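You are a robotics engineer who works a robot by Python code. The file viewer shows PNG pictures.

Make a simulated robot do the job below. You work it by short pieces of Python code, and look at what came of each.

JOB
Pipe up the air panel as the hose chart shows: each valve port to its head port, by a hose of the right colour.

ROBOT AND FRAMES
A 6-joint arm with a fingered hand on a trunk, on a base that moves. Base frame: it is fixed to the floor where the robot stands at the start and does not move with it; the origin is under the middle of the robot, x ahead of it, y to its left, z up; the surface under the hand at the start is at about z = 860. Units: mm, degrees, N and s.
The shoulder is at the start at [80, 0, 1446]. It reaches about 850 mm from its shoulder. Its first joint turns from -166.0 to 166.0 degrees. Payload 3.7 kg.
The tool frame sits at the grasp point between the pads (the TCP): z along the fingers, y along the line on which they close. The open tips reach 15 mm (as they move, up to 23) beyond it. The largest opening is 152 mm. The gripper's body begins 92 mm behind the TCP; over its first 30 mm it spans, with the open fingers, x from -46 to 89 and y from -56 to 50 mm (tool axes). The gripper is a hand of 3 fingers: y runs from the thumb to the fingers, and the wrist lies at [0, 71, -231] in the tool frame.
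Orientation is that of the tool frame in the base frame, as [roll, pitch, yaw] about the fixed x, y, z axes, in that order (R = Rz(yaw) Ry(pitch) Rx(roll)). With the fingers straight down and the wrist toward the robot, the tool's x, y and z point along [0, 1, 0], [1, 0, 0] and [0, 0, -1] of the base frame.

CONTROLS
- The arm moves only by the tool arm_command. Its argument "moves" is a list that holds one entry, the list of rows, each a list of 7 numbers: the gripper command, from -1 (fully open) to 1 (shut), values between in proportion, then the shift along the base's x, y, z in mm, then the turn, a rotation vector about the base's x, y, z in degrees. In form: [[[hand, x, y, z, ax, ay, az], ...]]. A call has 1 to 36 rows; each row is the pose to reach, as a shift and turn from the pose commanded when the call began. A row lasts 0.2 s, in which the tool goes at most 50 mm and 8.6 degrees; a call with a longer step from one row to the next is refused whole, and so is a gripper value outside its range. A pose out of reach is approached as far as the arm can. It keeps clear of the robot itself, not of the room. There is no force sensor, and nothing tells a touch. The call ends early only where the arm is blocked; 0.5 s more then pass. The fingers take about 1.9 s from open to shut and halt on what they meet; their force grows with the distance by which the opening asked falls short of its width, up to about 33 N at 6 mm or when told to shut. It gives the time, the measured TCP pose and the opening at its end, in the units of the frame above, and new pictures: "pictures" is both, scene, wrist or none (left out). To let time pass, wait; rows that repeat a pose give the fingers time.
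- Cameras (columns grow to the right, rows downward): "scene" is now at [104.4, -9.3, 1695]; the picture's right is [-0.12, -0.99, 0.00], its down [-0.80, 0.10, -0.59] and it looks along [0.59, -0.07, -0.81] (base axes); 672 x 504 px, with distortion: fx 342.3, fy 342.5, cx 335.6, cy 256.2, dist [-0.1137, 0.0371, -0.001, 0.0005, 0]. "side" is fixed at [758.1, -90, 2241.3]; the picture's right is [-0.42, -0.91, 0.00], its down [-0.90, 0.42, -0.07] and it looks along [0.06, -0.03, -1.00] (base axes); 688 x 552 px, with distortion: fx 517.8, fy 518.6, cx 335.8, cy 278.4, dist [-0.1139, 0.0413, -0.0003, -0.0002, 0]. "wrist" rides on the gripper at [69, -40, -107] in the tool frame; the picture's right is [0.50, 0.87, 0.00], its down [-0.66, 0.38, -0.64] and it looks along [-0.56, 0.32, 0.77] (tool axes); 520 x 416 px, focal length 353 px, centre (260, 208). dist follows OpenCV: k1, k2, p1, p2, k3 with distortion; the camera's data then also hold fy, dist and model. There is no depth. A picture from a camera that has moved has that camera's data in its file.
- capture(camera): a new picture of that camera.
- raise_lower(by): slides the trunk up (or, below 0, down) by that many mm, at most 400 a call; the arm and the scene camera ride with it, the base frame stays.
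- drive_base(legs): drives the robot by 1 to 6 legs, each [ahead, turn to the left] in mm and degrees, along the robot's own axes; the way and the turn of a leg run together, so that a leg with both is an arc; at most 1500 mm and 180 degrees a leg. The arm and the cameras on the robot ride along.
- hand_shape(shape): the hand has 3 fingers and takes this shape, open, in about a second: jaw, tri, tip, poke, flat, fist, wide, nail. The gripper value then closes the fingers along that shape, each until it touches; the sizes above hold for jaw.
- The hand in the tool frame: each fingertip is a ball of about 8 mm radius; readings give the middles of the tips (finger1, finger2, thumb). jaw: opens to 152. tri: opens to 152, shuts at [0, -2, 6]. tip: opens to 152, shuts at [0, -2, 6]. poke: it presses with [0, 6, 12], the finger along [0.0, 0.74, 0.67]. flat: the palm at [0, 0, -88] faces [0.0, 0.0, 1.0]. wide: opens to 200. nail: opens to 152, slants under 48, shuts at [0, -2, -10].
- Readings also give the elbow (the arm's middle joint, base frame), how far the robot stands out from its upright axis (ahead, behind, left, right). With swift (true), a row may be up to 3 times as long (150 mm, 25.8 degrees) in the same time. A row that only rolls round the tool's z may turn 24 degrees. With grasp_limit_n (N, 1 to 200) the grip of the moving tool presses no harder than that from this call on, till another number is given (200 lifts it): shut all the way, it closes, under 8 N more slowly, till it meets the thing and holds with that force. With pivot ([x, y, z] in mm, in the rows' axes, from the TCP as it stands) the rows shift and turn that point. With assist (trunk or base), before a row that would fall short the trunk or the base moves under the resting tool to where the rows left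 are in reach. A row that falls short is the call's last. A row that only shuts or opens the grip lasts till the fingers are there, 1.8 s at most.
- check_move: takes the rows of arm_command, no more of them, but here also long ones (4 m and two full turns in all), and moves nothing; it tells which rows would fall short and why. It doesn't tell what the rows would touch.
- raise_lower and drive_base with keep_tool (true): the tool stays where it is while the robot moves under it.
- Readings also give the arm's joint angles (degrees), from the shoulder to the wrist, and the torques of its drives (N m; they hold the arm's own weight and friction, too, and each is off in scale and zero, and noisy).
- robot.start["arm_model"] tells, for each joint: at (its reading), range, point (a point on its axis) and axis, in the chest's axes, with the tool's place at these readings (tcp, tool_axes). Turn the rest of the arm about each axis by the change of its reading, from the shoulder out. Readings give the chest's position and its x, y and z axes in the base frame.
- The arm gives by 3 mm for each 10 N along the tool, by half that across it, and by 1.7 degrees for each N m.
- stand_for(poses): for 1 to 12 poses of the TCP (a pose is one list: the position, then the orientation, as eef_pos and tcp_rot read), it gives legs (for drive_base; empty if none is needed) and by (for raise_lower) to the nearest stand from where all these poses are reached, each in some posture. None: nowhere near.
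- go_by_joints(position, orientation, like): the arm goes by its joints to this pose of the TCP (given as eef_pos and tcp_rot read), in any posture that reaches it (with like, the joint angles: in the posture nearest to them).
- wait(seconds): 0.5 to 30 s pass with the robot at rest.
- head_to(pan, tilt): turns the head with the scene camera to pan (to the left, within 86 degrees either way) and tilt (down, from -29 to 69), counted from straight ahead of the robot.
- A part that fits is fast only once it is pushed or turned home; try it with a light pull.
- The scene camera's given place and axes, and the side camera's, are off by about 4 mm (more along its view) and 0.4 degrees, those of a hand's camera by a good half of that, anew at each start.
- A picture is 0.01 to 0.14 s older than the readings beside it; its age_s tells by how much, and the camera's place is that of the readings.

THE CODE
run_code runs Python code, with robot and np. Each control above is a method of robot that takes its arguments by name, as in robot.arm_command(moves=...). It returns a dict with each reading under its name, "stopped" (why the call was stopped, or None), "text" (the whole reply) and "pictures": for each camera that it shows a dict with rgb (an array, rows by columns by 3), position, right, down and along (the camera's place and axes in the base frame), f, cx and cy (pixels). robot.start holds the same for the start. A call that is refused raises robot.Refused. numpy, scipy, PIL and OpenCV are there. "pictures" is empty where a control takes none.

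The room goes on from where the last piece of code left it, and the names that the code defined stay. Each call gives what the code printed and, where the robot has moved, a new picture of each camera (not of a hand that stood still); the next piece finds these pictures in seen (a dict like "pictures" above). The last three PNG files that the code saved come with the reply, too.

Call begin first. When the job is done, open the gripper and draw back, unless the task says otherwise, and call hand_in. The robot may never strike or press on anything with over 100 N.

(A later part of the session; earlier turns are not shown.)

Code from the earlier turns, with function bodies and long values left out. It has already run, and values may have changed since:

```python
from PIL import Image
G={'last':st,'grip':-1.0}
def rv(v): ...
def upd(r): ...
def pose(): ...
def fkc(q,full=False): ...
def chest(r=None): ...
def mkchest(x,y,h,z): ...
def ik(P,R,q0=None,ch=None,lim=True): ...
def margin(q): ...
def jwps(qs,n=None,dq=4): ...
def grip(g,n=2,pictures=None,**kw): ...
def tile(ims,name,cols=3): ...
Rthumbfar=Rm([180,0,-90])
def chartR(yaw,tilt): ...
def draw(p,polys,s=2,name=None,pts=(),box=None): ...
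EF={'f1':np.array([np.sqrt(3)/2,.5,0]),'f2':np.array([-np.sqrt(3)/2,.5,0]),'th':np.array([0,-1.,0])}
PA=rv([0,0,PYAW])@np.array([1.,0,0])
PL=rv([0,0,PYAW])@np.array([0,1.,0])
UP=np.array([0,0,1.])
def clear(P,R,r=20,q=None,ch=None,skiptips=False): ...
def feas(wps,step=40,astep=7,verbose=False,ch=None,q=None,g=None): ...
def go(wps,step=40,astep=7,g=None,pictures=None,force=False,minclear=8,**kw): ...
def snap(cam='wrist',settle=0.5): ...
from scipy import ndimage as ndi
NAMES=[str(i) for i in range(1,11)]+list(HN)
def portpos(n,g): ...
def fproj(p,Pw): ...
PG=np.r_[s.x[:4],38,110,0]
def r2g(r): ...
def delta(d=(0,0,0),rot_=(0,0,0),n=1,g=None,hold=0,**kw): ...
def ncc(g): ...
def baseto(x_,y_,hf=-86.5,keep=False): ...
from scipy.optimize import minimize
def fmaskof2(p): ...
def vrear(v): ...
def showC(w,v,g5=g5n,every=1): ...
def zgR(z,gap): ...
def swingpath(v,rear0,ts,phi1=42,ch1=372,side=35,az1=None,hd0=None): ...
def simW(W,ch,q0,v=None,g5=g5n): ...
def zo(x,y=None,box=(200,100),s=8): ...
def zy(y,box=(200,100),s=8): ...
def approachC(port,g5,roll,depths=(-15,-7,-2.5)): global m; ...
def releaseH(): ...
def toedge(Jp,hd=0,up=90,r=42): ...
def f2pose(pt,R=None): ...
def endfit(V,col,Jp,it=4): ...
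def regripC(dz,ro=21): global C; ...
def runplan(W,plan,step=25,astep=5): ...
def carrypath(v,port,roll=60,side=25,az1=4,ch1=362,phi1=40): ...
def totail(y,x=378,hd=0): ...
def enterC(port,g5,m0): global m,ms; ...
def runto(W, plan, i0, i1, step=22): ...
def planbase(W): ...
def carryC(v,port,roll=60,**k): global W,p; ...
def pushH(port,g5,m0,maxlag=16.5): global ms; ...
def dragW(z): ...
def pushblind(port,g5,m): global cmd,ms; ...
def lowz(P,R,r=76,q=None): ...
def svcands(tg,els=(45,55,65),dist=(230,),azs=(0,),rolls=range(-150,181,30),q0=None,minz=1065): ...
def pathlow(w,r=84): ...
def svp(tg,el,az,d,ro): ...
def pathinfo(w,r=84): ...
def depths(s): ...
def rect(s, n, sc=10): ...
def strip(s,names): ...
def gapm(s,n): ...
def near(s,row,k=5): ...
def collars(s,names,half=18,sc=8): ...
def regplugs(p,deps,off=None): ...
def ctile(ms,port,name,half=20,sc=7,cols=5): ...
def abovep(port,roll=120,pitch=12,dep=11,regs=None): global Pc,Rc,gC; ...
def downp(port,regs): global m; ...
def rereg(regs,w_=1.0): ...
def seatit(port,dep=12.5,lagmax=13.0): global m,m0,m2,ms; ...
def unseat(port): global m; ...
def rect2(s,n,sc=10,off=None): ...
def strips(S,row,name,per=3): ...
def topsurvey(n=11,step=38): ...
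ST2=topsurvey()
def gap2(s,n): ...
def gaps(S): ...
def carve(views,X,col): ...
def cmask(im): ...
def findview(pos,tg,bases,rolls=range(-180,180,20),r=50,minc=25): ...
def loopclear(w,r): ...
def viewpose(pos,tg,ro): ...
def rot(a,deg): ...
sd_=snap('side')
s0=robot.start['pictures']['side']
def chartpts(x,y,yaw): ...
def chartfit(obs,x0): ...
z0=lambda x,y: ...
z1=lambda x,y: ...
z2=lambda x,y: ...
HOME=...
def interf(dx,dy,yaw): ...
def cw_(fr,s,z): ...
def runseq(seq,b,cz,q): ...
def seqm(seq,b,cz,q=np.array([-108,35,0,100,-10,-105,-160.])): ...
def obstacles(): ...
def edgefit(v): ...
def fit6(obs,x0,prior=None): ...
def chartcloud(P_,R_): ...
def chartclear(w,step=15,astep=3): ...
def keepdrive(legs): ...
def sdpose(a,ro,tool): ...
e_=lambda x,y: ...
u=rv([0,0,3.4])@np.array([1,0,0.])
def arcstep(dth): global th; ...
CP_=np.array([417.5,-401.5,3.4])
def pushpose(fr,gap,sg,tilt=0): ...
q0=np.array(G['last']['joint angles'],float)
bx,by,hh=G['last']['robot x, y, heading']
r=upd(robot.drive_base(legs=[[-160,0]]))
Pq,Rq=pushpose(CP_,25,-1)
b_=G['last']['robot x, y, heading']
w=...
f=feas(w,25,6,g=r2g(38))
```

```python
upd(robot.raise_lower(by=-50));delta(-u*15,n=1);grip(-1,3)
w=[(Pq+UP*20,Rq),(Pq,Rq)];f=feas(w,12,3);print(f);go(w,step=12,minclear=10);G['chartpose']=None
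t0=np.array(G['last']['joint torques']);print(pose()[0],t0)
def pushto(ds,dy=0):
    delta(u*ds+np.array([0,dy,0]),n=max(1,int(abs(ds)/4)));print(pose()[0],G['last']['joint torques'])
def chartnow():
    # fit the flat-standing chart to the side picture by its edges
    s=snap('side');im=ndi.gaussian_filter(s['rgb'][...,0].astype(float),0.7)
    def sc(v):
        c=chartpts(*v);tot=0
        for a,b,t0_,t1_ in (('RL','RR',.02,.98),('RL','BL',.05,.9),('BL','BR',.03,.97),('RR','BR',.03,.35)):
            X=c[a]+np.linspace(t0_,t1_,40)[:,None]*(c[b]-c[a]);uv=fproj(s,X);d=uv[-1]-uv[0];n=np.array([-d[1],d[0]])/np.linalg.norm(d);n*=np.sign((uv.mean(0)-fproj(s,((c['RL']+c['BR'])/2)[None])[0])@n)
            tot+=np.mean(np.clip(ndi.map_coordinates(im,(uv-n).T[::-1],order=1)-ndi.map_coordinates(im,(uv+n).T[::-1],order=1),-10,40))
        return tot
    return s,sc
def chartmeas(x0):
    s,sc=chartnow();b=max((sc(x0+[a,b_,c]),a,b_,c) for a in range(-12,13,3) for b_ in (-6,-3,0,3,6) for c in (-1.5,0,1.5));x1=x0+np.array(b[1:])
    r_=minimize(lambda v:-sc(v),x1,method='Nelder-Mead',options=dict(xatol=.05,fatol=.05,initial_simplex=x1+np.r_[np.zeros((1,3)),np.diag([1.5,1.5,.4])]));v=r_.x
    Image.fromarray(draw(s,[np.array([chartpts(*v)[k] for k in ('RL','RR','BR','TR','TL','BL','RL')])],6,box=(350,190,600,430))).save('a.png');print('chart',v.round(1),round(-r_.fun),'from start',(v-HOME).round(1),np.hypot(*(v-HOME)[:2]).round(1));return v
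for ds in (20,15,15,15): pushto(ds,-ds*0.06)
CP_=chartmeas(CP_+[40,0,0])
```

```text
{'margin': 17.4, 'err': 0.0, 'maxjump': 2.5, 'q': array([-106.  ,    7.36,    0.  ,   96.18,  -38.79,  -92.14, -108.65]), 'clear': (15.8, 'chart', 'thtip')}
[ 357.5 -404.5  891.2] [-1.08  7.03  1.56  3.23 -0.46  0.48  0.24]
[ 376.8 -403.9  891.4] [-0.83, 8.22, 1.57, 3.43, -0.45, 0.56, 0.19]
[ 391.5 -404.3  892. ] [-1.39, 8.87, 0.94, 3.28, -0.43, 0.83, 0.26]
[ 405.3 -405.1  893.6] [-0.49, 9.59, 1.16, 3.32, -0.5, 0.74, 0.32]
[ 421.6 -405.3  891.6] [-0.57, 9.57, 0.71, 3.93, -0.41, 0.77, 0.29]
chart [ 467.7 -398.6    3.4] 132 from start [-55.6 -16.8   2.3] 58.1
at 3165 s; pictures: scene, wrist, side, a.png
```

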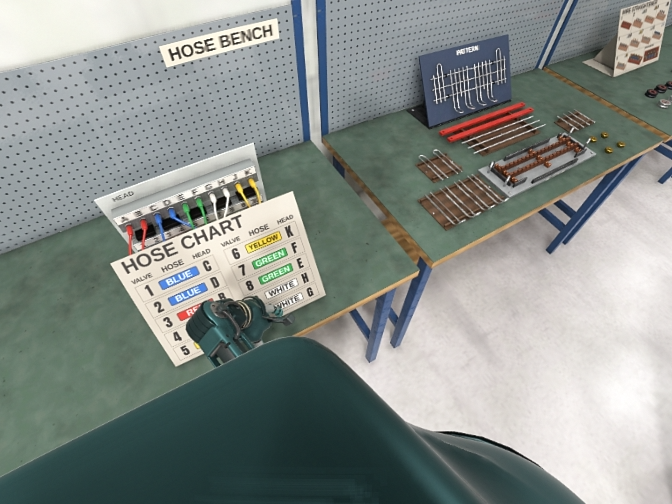

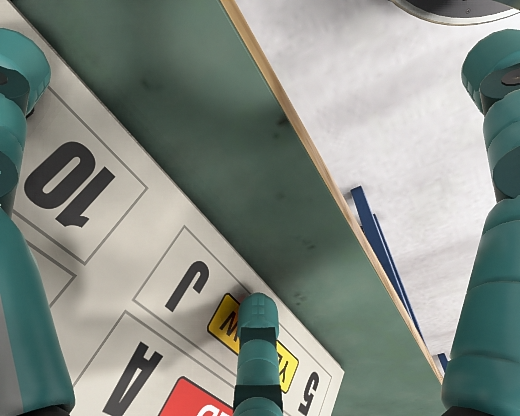

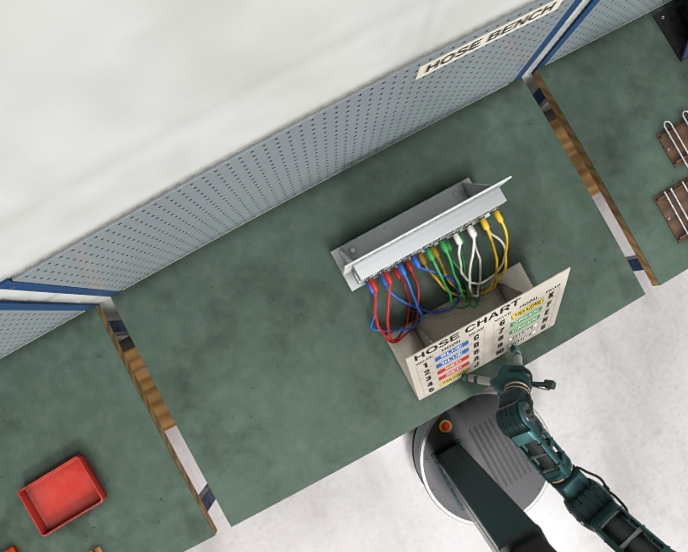

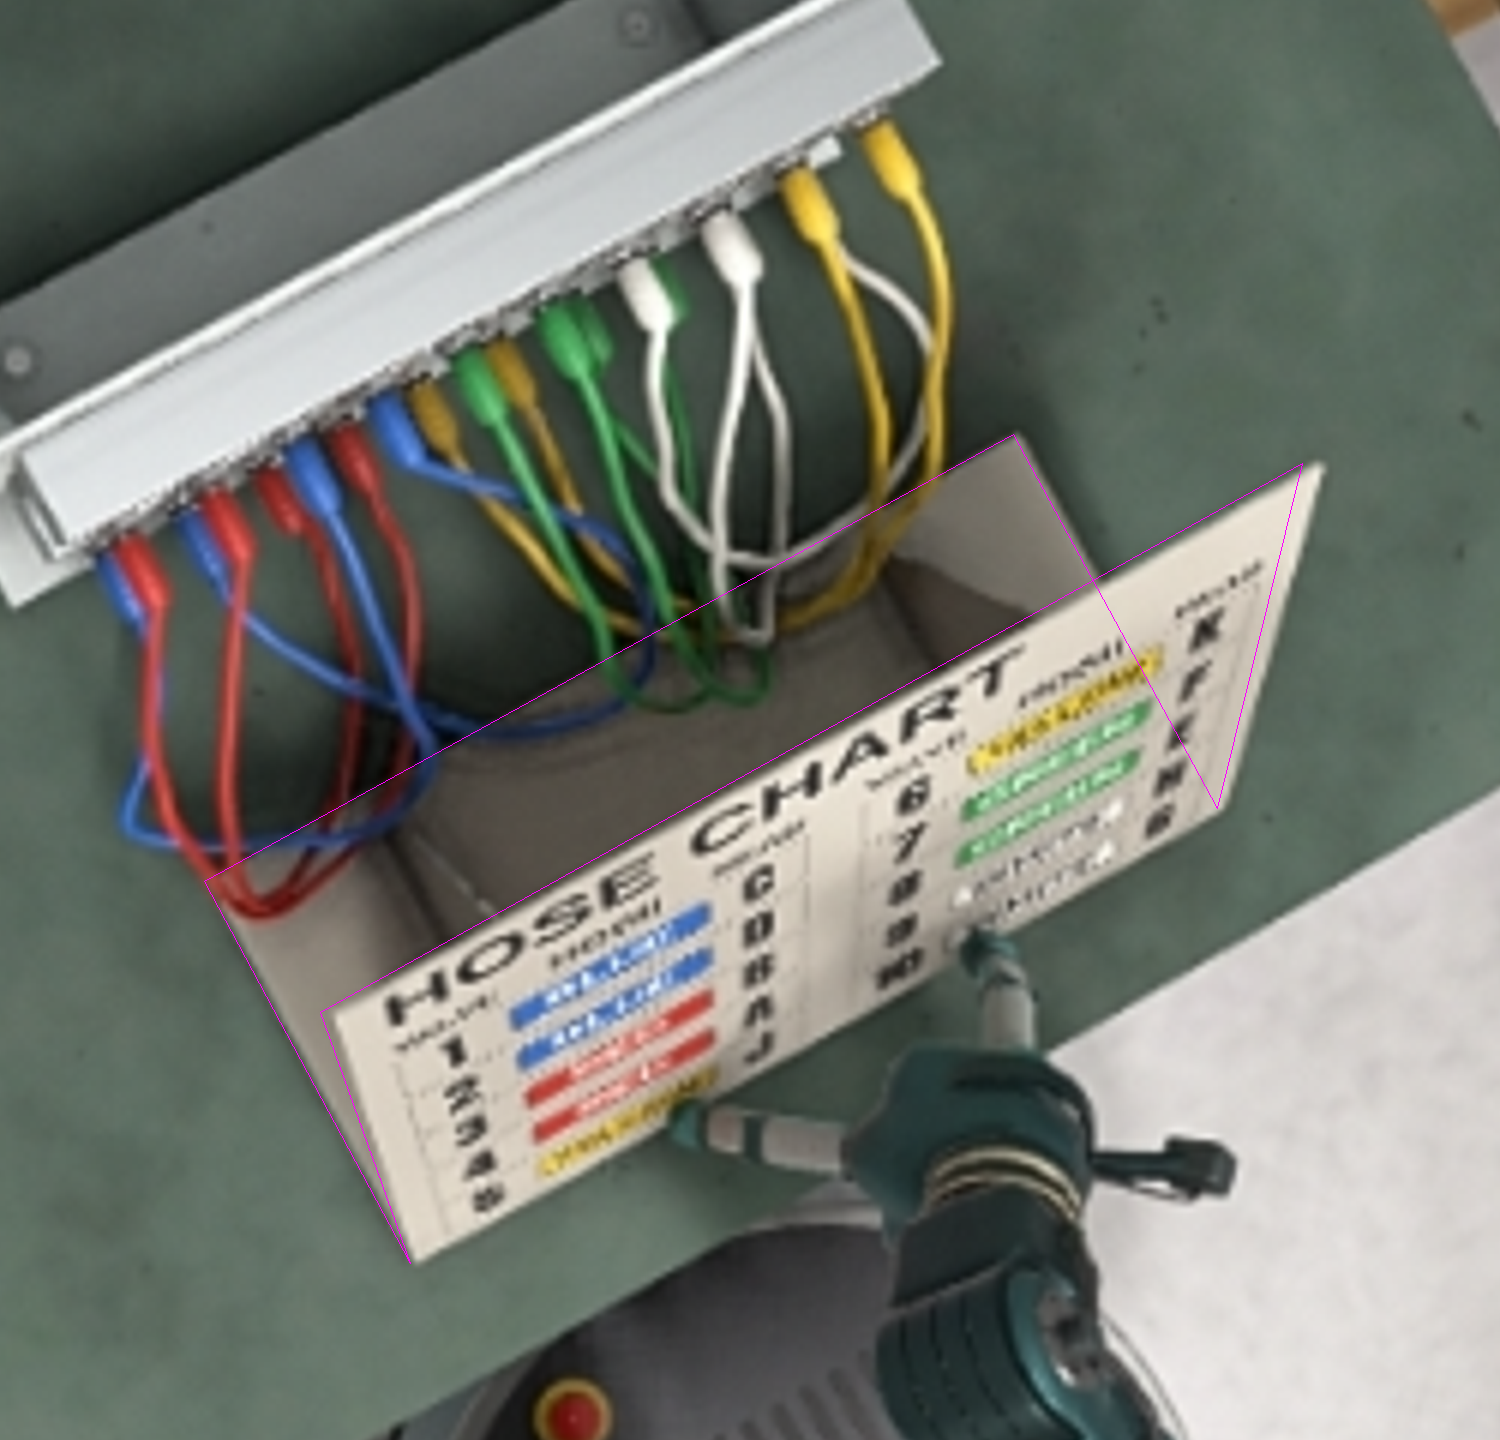

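```python
for ds in (12,10,10): pushto(ds,-ds*0.06)
CP_=chartmeas(CP_+[32,0,0])
delta(-u*20+UP*5,n=4);upd(robot.wait(seconds=3));CP_=chartmeas(CP_)
# the same edge fit on the start picture, for a like-for-like comparison
_snap=snap
snap=lambda *a,**k:s0
try: H2=chartmeas(HOME.copy())
finally: snap=_snap
CP_=chartmeas(CP_);print('like for like',(CP_-H2).round(1))
```

```text
[ 433.6 -405.7  891.9] [-0.69, 10.62, 1.24, 3.37, -0.4, 0.81, 0.32]
[ 442.9 -405.3  892.7] [-0.24, 10.29, 1.43, 3.42, -0.46, 1.14, 0.37]
[ 453.  -404.5  892.6] [-0.04, 11.55, 1.22, 4.03, -0.44, 1.22, 0.47]
chart [ 498.9 -400.2    3.1] 132 from start [-24.5 -18.3   2. ] 30.6
chart [ 498.2 -399.9    3.1] 136 from start [-25.2 -18.1   2. ] 31.0
chart [ 524.4 -380.4    1.6] 157 from start [1.1 1.4 0.4] 1.8
chart [ 498.2 -399.9    3.1] 136 from start [-25.2 -18.1   2. ] 31.0
like for like [-26.2 -19.5   1.5]
at 3173 s; pictures: scene, wrist, side, a.png
```

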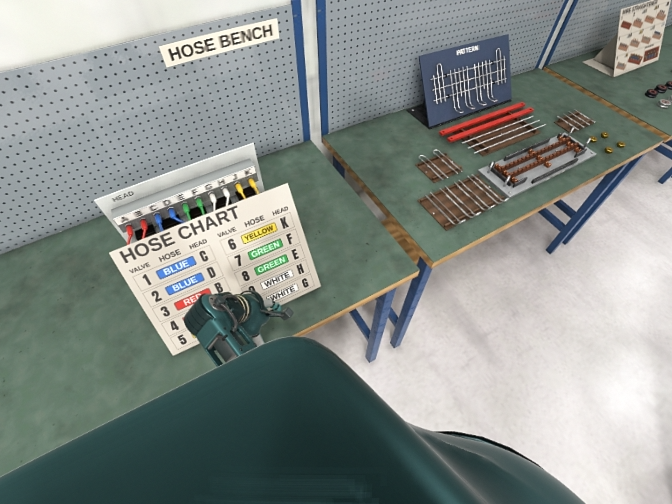

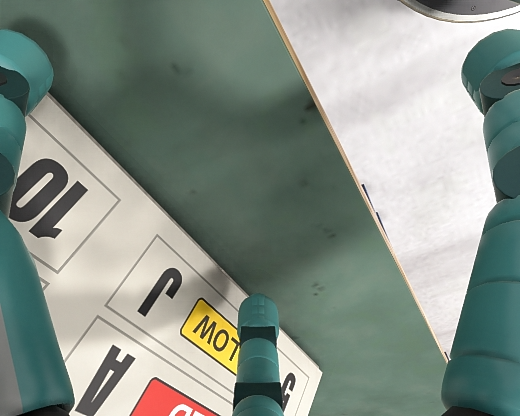

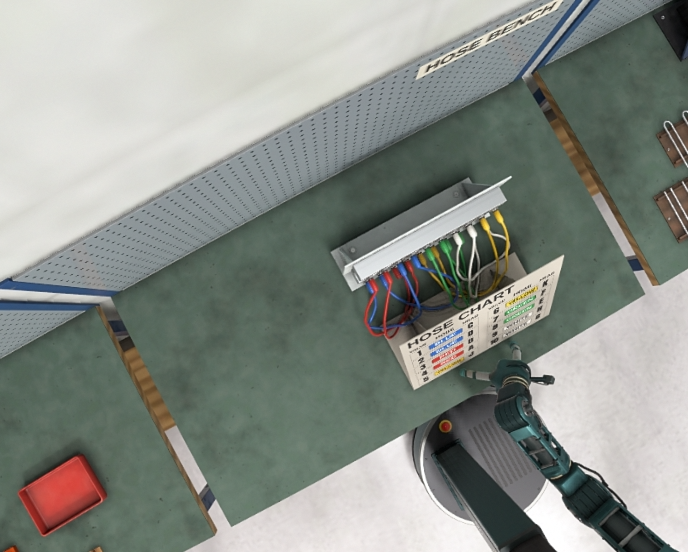

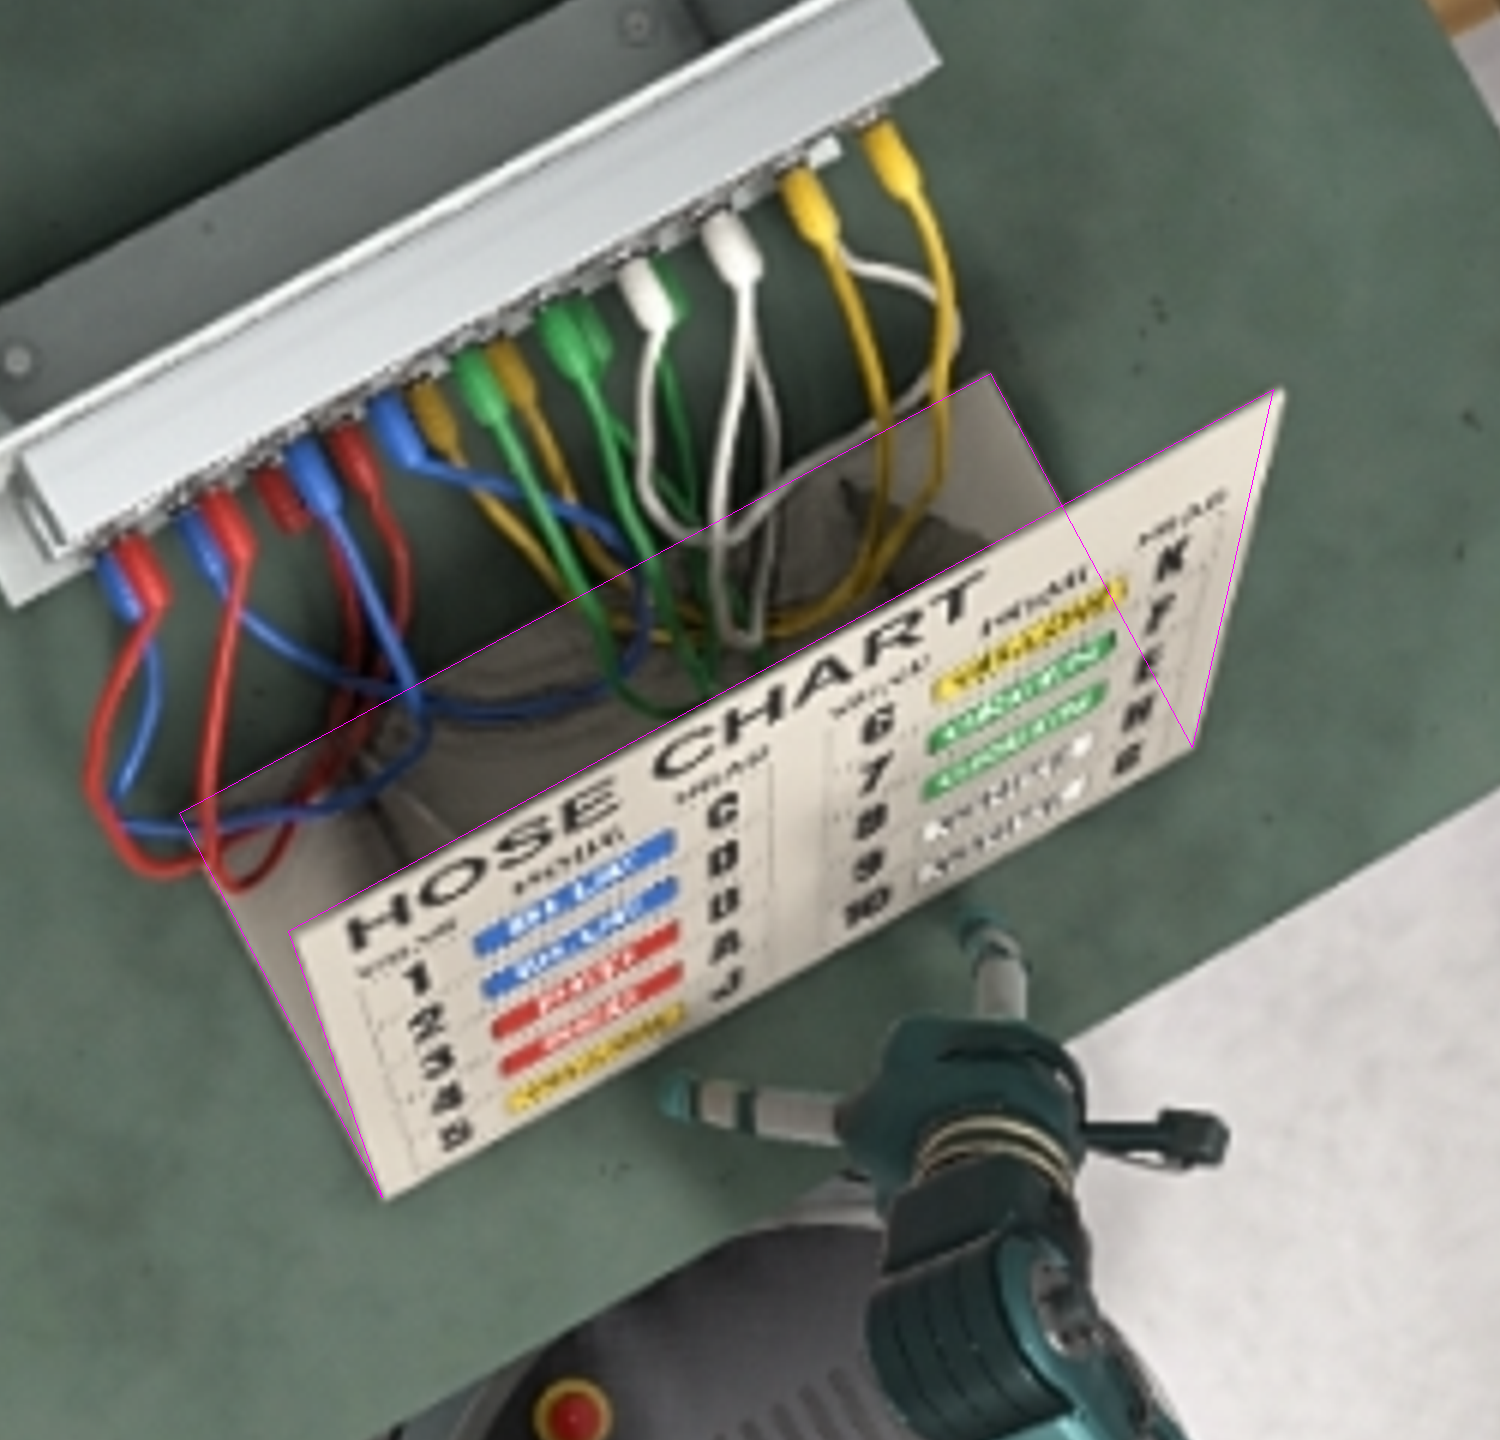

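```python
G['chartpose']=CP_.copy()
P,R=pose();w=[(P-u*25+UP*50,R)];print(feas(w,20,4));go(w,step=20,minclear=10)
upd(robot.raise_lower(by=float(1477-G['last']['chest position'][2])));grip(r2g(30),3)
q0=np.array(G['last']['joint angles'],float);print(q0,pose()[0])
qt=np.array([-85,20,0,125,10,-95,-30.]);w2=jwps([[-98,15,0,125,-25,-105,-90],qt],dq=5);f=feas(w2,45,8);print(f,np.array([x[0] for x in w2])[::2].round().tolist())
```

```text
{'margin': 17.8, 'err': 0.0, 'maxjump': 5.9, 'q': array([-103.04,   16.59,    0.  ,   95.6 ,  -38.4 ,  -97.17, -116.13]), 'clear': (38.2, 'chart', 'thtip')}
[-103.1   17.     0.    95.2  -38.4  -97.2 -116. ] [ 410.2 -407.8  996. ]
{'margin': 10.0, 'err': 0.0, 'maxjump': 5.0, 'q': array([-85.  ,  20.  ,   0.  , 125.01,  10.  , -95.  , -30.  ]), 'clear': (117.3, 'chart', 'f2tip')} [[421.0, -400.0, 1015.0], [438.0, -386.0, 1060.0], [449.0, -377.0, 1112.0], [461.0, -370.0, 1149.0], [481.0, -364.0, 1172.0], [499.0, -363.0, 1197.0], [515.0, -365.0, 1224.0], [528.0, -371.0, 1250.0], [538.0, -381.0, 1276.0]]
at 3178 s; pictures: scene, wrist, side
```

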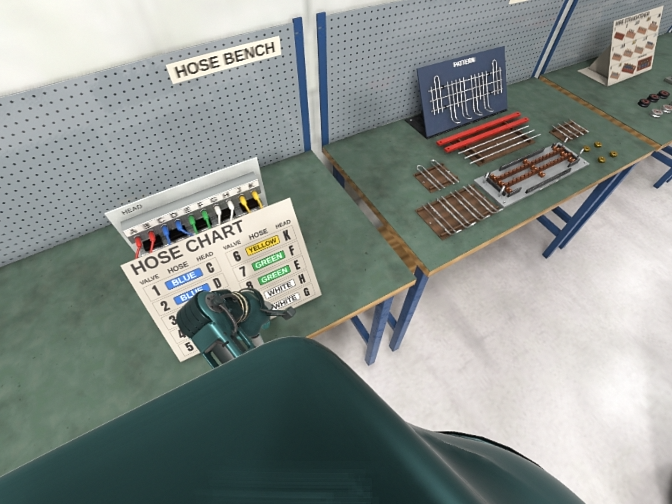

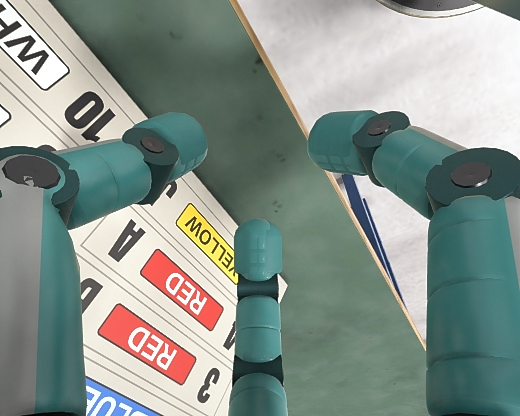

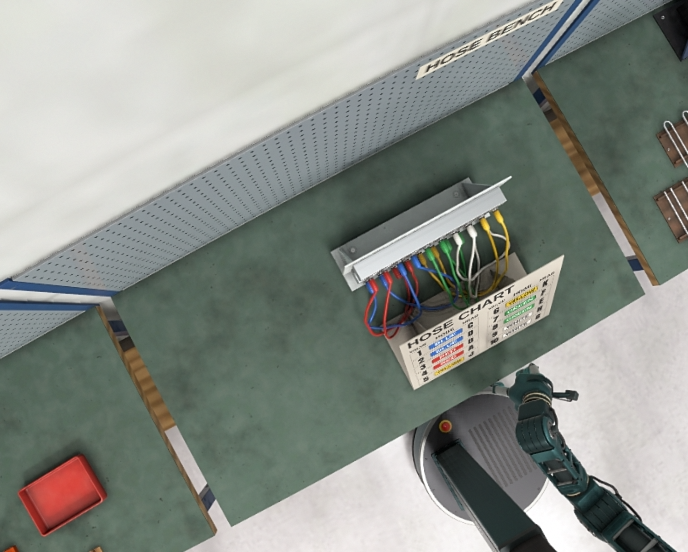

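```python
go(w2,step=45,astep=8,minclear=30)
q=np.array(G['last']['joint angles'],float)
for b_ in ((-4,-388,-119),(60,-270,-119),(128,-150,-119),(128,-150,-86)):
    ch=mkchest(*b_,1477);Pq_,Rq_=fkc(q);print(b_,clear(ch[0]+ch[1]@Pq_,ch[1]@Rq_,30,q,ch))
baseto(130,-150,-86.4)
P,R=svp(portpos('A',PG)-PA*8+PL*19,86,0,240,36);q0=np.array(G['last']['joint angles'],float);q,e=ik(P,R,[-72,50,0,46,70,-92,50],chest());print(q,e,[clear(P,R,r_,q) for r_ in (30,60,84)])
b0=np.array(G['last']['robot x, y, heading']);hv=np.array([np.cos(np.radians(b0[2])),np.sin(np.radians(b0[2])),0])
print([clear(P+hv*k,R,84,q,(chest()[0]+hv*k,chest()[1])) for k in (100,200,300,380)])
qm=(q0+q)/2;qm[1]+=5;qm[3]+=10;w2=jwps([qm,q],dq=5);w2[-1]=(P,R);print(feas(w2,45,8),pathlow(w2,30))
```

```text
(-4, -388, -119) (254.7, 'chart', 'thtip')
(60, -270, -119) (187.0, 'chart', 'thtip')
(128, -150, -119) (145.3, 'chart', 'thtip')
(128, -150, -86) (110.6, 'chart', 'th')
base [129.9, -146.7, -86.3]
[-74.78  49.91   0.    48.04  68.58 -89.58  57.6 ] 0.021292897080219534 [(43.0, 'plate', 'f1tip'), (42.6, 'plate', 'f1tip'), (50.8, 'plate', 'f1tip')]
[(50.8, 'plate', 'f1tip'), (50.8, 'plate', 'f1tip'), (50.8, 'plate', 'f1tip'), (51.3, 'plate', 'f1tip')]
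{'margin': 20.5, 'err': 0.0, 'maxjump': 4.9, 'q': array([-74.78,  49.92,   0.  ,  48.03,  68.58, -89.57,  57.6 ]), 'clear': (43.0, 'plate', 'f1tip')} 1105.5
at 3189 s; pictures: scene, wrist, side
```

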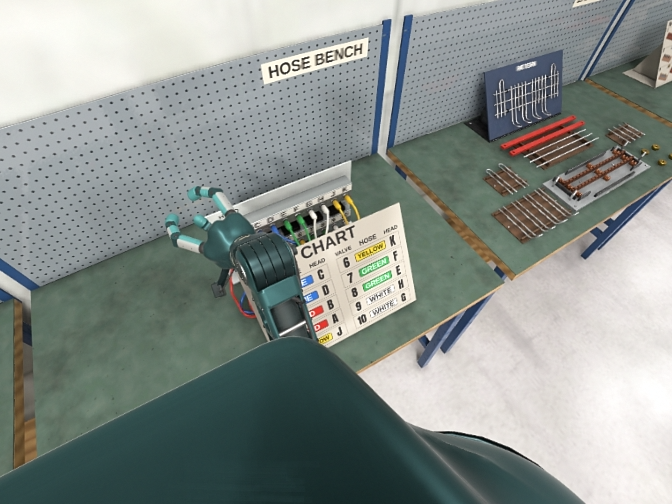

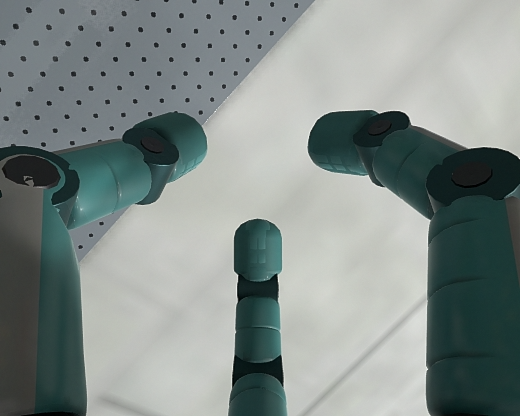

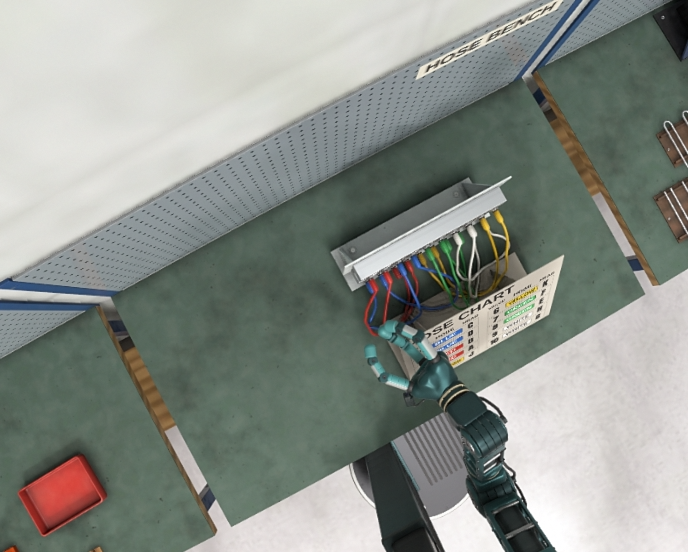

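```python
go(w2,step=45,astep=8,minclear=30);grip(-1,3)
ST3=topsurvey()
strips(ST3,0,'a.png',per=2);strips(ST3,1,'b.png',per=2)
g2,g3=gaps(ST2),gaps(ST3);print({n:(g2[n][0],g3[n] and g3[n][0]) for n in NAMES})
```

```text
[21, -19, -59, -97, -136, -175, -212, -250, -288, -326, -363] [154.7, -524.3, -86.2]
{'1': (4.2, 4.1), '2': (4.55, 4.5), '3': (4.5, 4.65), '4': (4.35, 4.5), '5': (4.05, 4.15), '6': (4.05, 4.15), '7': (3.85, 4.0), '8': (4.1, 3.95), '9': (3.7, 3.6), '10': (3.5, 3.8), 'A': (4.6, 4.6), 'B': (4.35, 4.4), 'C': (3.95, 3.95), 'D': (3.95, 4.05), 'E': (4.65, 3.9), 'F': (3.95, 3.9), 'G': (3.8, 3.8), 'H': (3.6, 3.55), 'J': (4.0, 3.95), 'K': (3.7, 3.7)}
at 3217 s; pictures: scene, wrist, side, a.png, b.png
```

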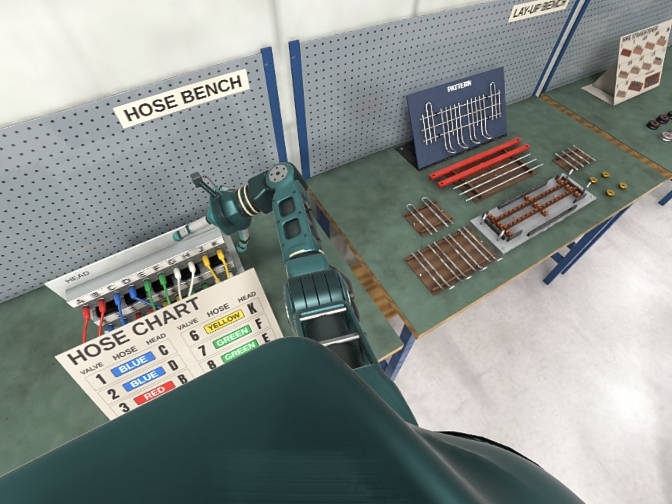

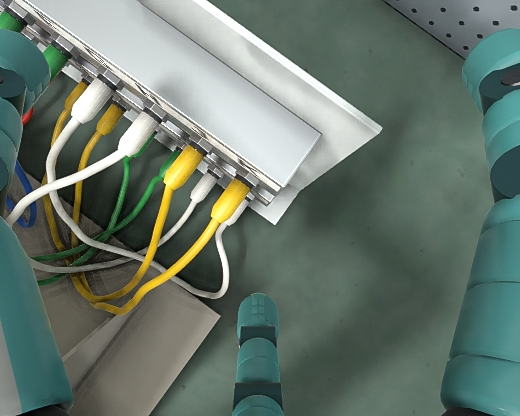

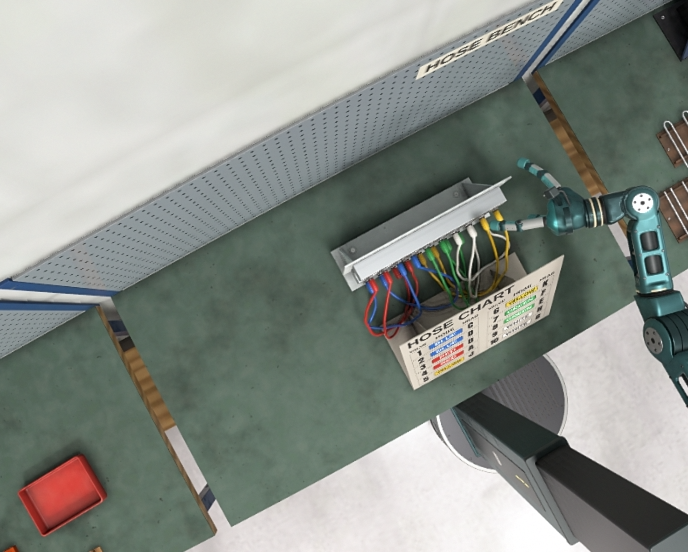

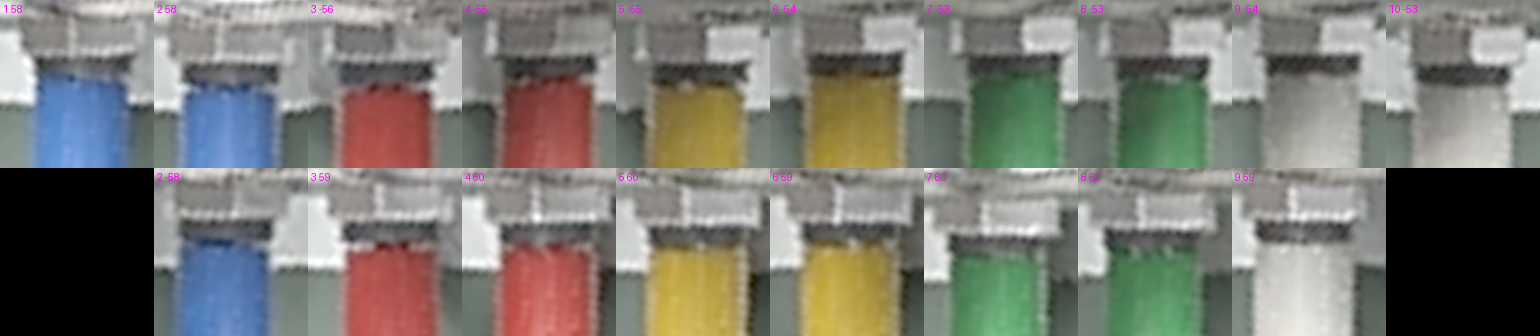

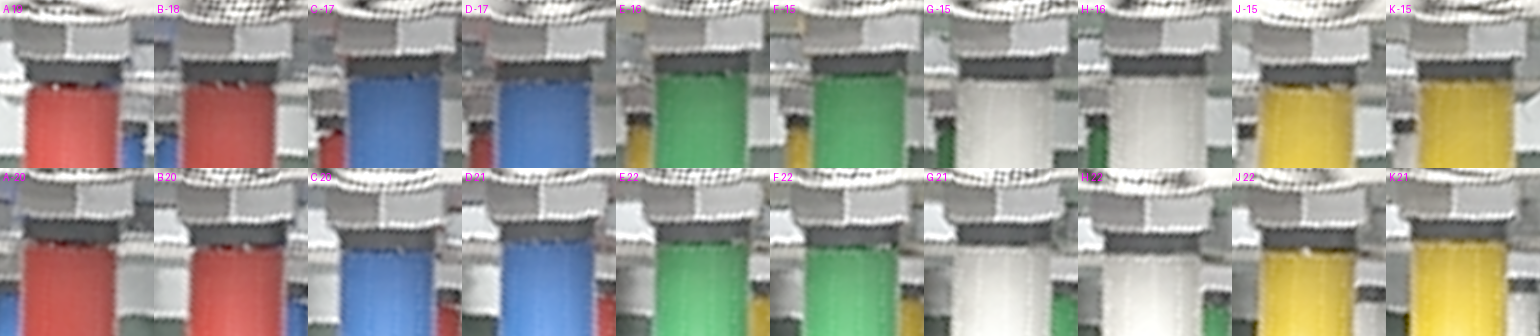

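```python
q0=np.array(G['last']['joint angles'],float)
w2=jwps([[-76,45,0,80,55,-85,55],[-80,15,0,125,25,-80,40],[-82,-10,0,132,15,-70,30]],dq=5);f=feas(w2,45,8);print(f,np.array([x[0] for x in w2])[::3].round().tolist())
assert f['clear'][0]>40 and f['err']<2
go(w2,step=45,astep=8,minclear=40)
baseto(40,-700,-86.4)
upd(robot.wait(seconds=10));CP_=chartmeas(CP_);sd_=snap('side')
tile([s0['rgb'],sd_['rgb']],'b.png',2);print(pose()[0],G['last']['fingertips'],clear(*pose(),84,np.array(G['last']['joint angles'])))
```

```text
{'margin': 15.0, 'err': 0.0, 'maxjump': 5.0, 'q': array([-82., -10.,   0., 132.,  15., -70.,  30.]), 'clear': (5.0, 'chart', 'thtip')} [[816.0, -561.0, 1153.0], [836.0, -578.0, 1206.0], [843.0, -593.0, 1269.0], [813.0, -606.0, 1258.0], [769.0, -620.0, 1262.0], [712.0, -633.0, 1281.0], [652.0, -636.0, 1205.0]]
Traceback (most recent call last):
  File "code510", line 3, in <module>
    assert f['clear'][0]>40 and f['err']<2
           ^^^^^^^^^^^^^^^^^^^^^^^^^^^^^^^
AssertionError
at 3217 s; pictures: none, as the robot has not moved
```

```python
w2=jwps([[-76,45,0,80,55,-85,55],[-80,22,0,128,20,-95,30]],dq=5);f=feas(w2,45,8);print(f,w2[-1][0])
assert f['clear'][0]>40 and f['err']<2
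go(w2,step=45,astep=8,minclear=40);q=np.array(G['last']['joint angles'],float)
cl=[]
for b_ in ((155,-524,-86),(155,-524,-60),(155,-524,-40),(60,-445,-40),(-60,-345,-40),(-60,-345,-86)):
    ch=mkchest(*b_,1477);Pq_,Rq_=fkc(q);cl.append(clear(ch[0]+ch[1]@Pq_,ch[1]@Rq_,84,q,ch))
print(cl);assert min(c[0] for c in cl)>50
baseto(-60,-345,-86.4)
upd(robot.wait(seconds=10));CP_=chartmeas(CP_);sd_=snap('side')
tile([s0['rgb'],sd_['rgb']],'b.png',2);print(pose()[0],G['last']['fingertips'],clear(*pose(),84,np.array(G['last']['joint angles'])))
```

```text
{'margin': 19.0, 'err': 0.0, 'maxjump': 4.8, 'q': array([-80.  ,  22.  ,   0.  , 127.99,  20.  , -95.  ,  30.  ]), 'clear': (59.6, 'headblk', 'f2tip')} [ 714.39 -631.85 1319.93]
[(129.7, 'chart', 'th'), (128.5, 'chart', 'th'), (133.7, 'chart', 'thtip'), (196.3, 'chart', 'f2tip'), (275.2, 'chart', 'f2tip'), (182.6, 'chart', 'thtip')]
base [-58.8, -351.3, -86.9]
chart [ 498.2 -399.9    3.1] 136 from start [-25.2 -18.1   2. ] 31.0
[ 499.1 -463.1 1319.5] [[73.2, 42.3, 6.5], [-73.3, 41.8, 7.1], [0.7, -84.0, 6.1]] (182.1, 'chart', 'thtip')
at 3240 s; pictures: scene, wrist, side, a.png, b.png
```

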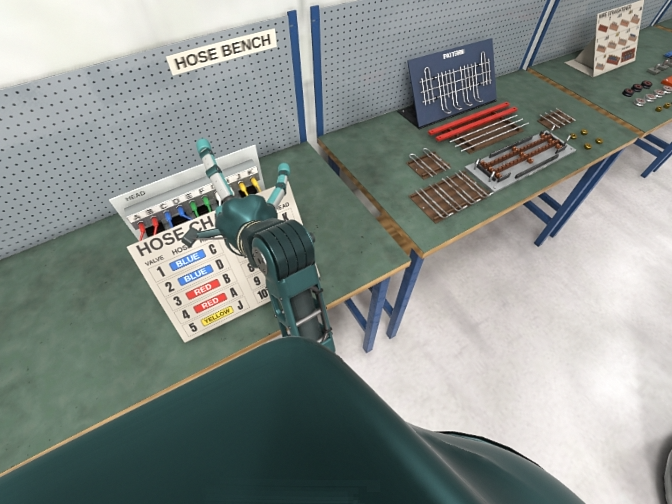

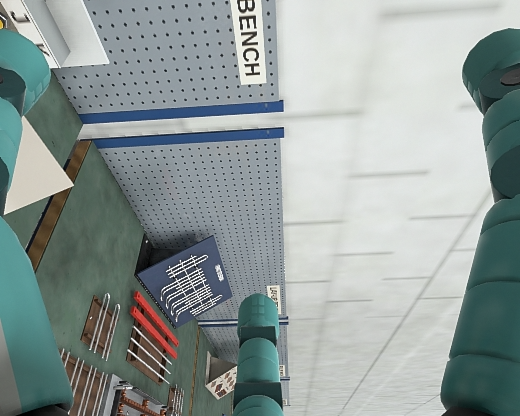

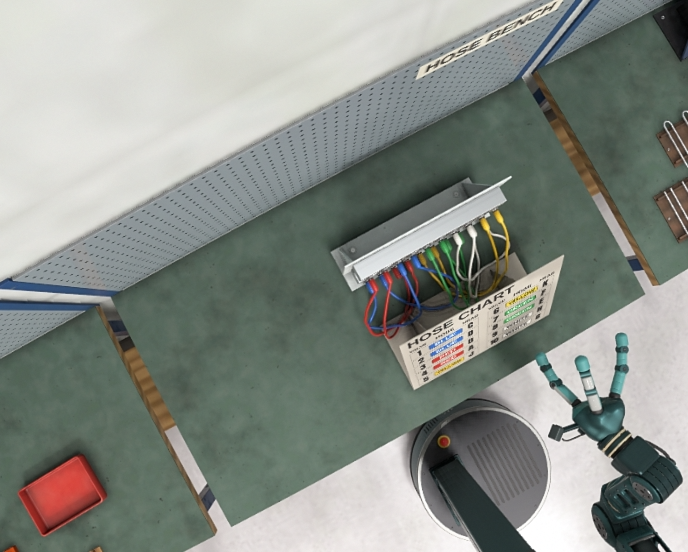

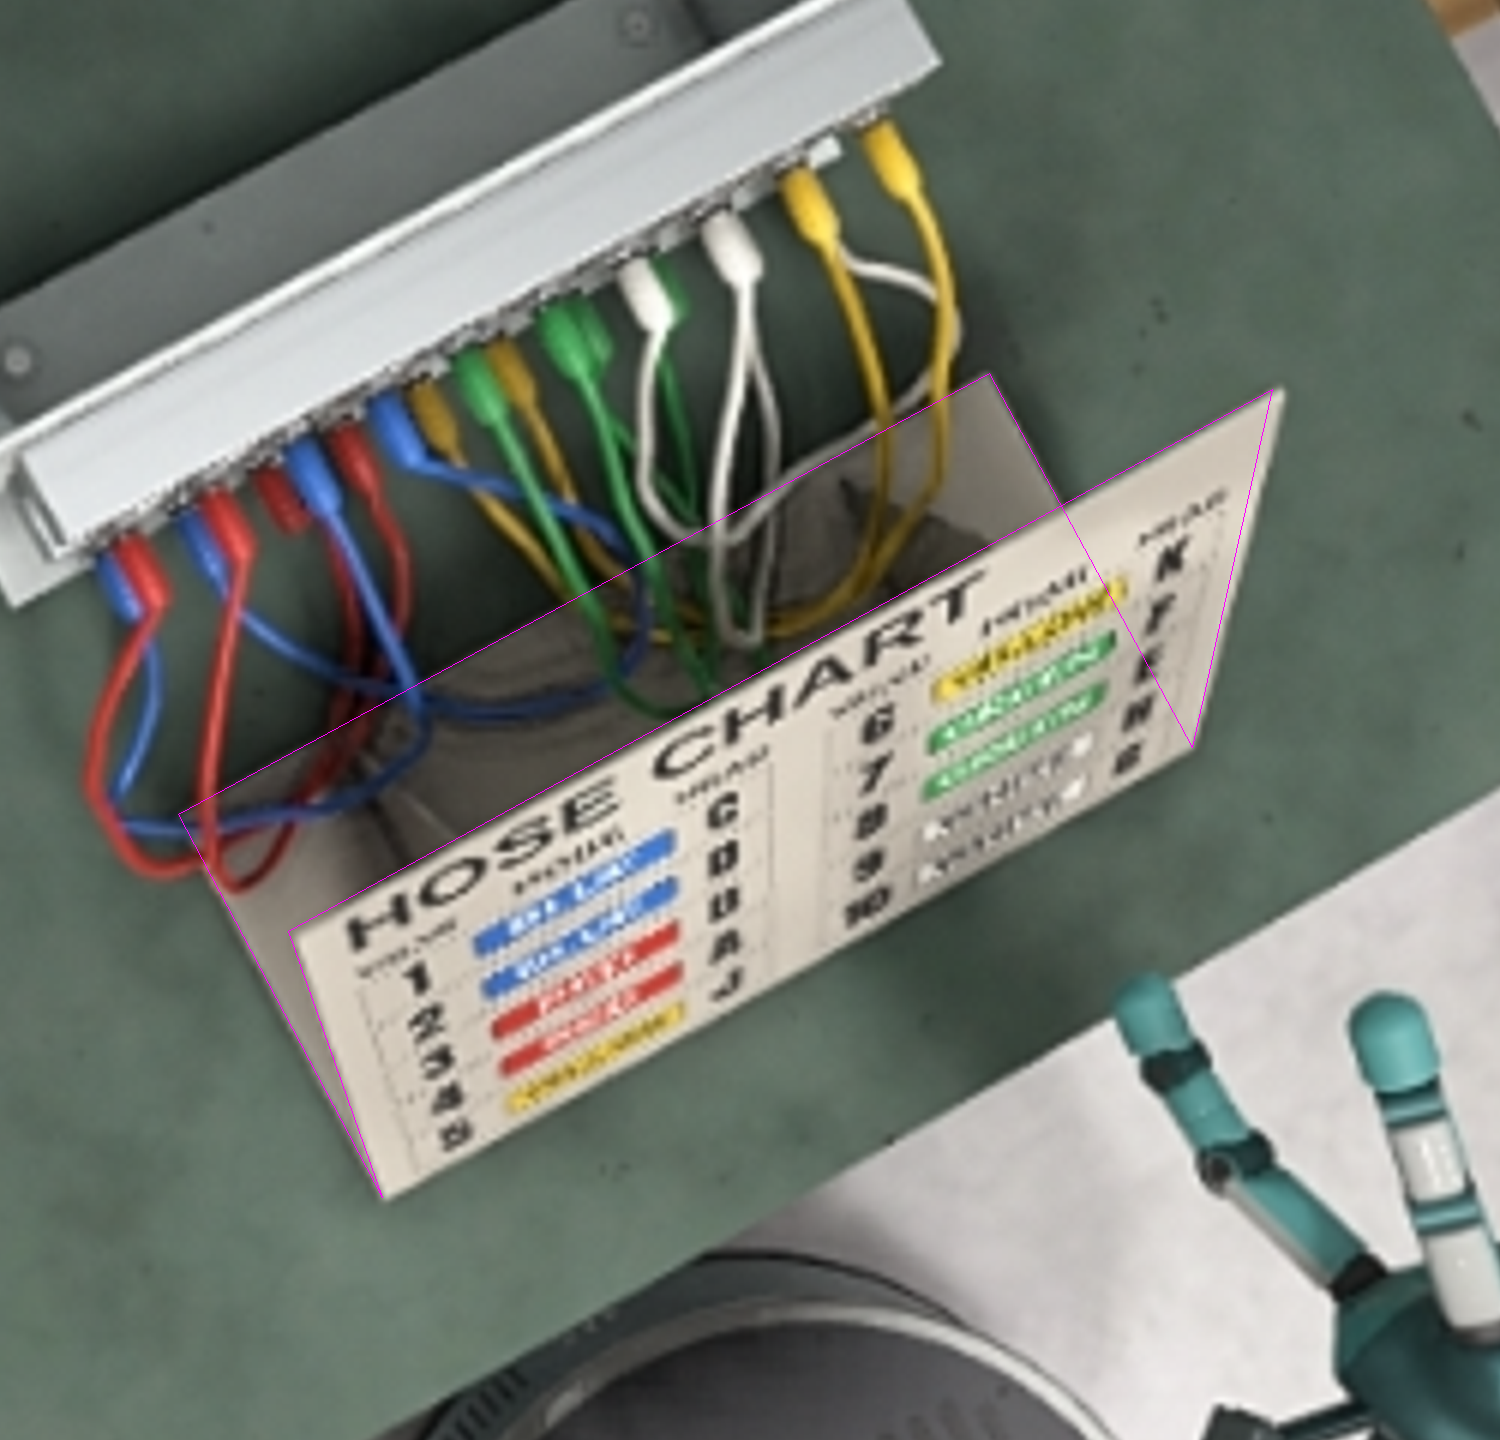

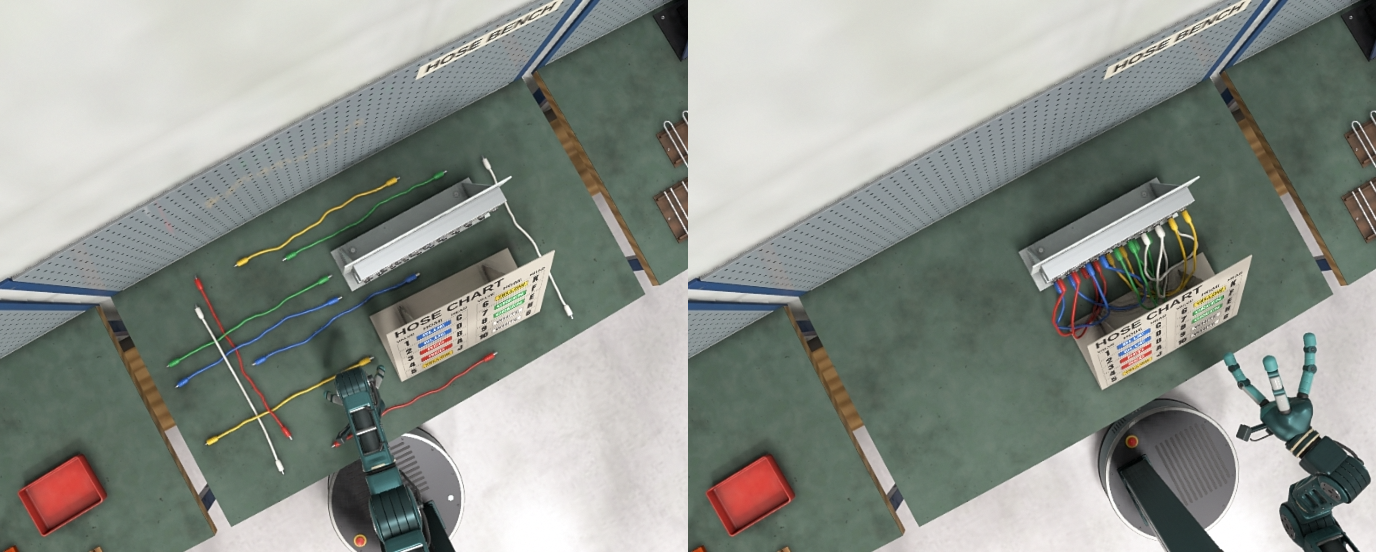

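Request:
hand_in()

```text
Handed in.
```

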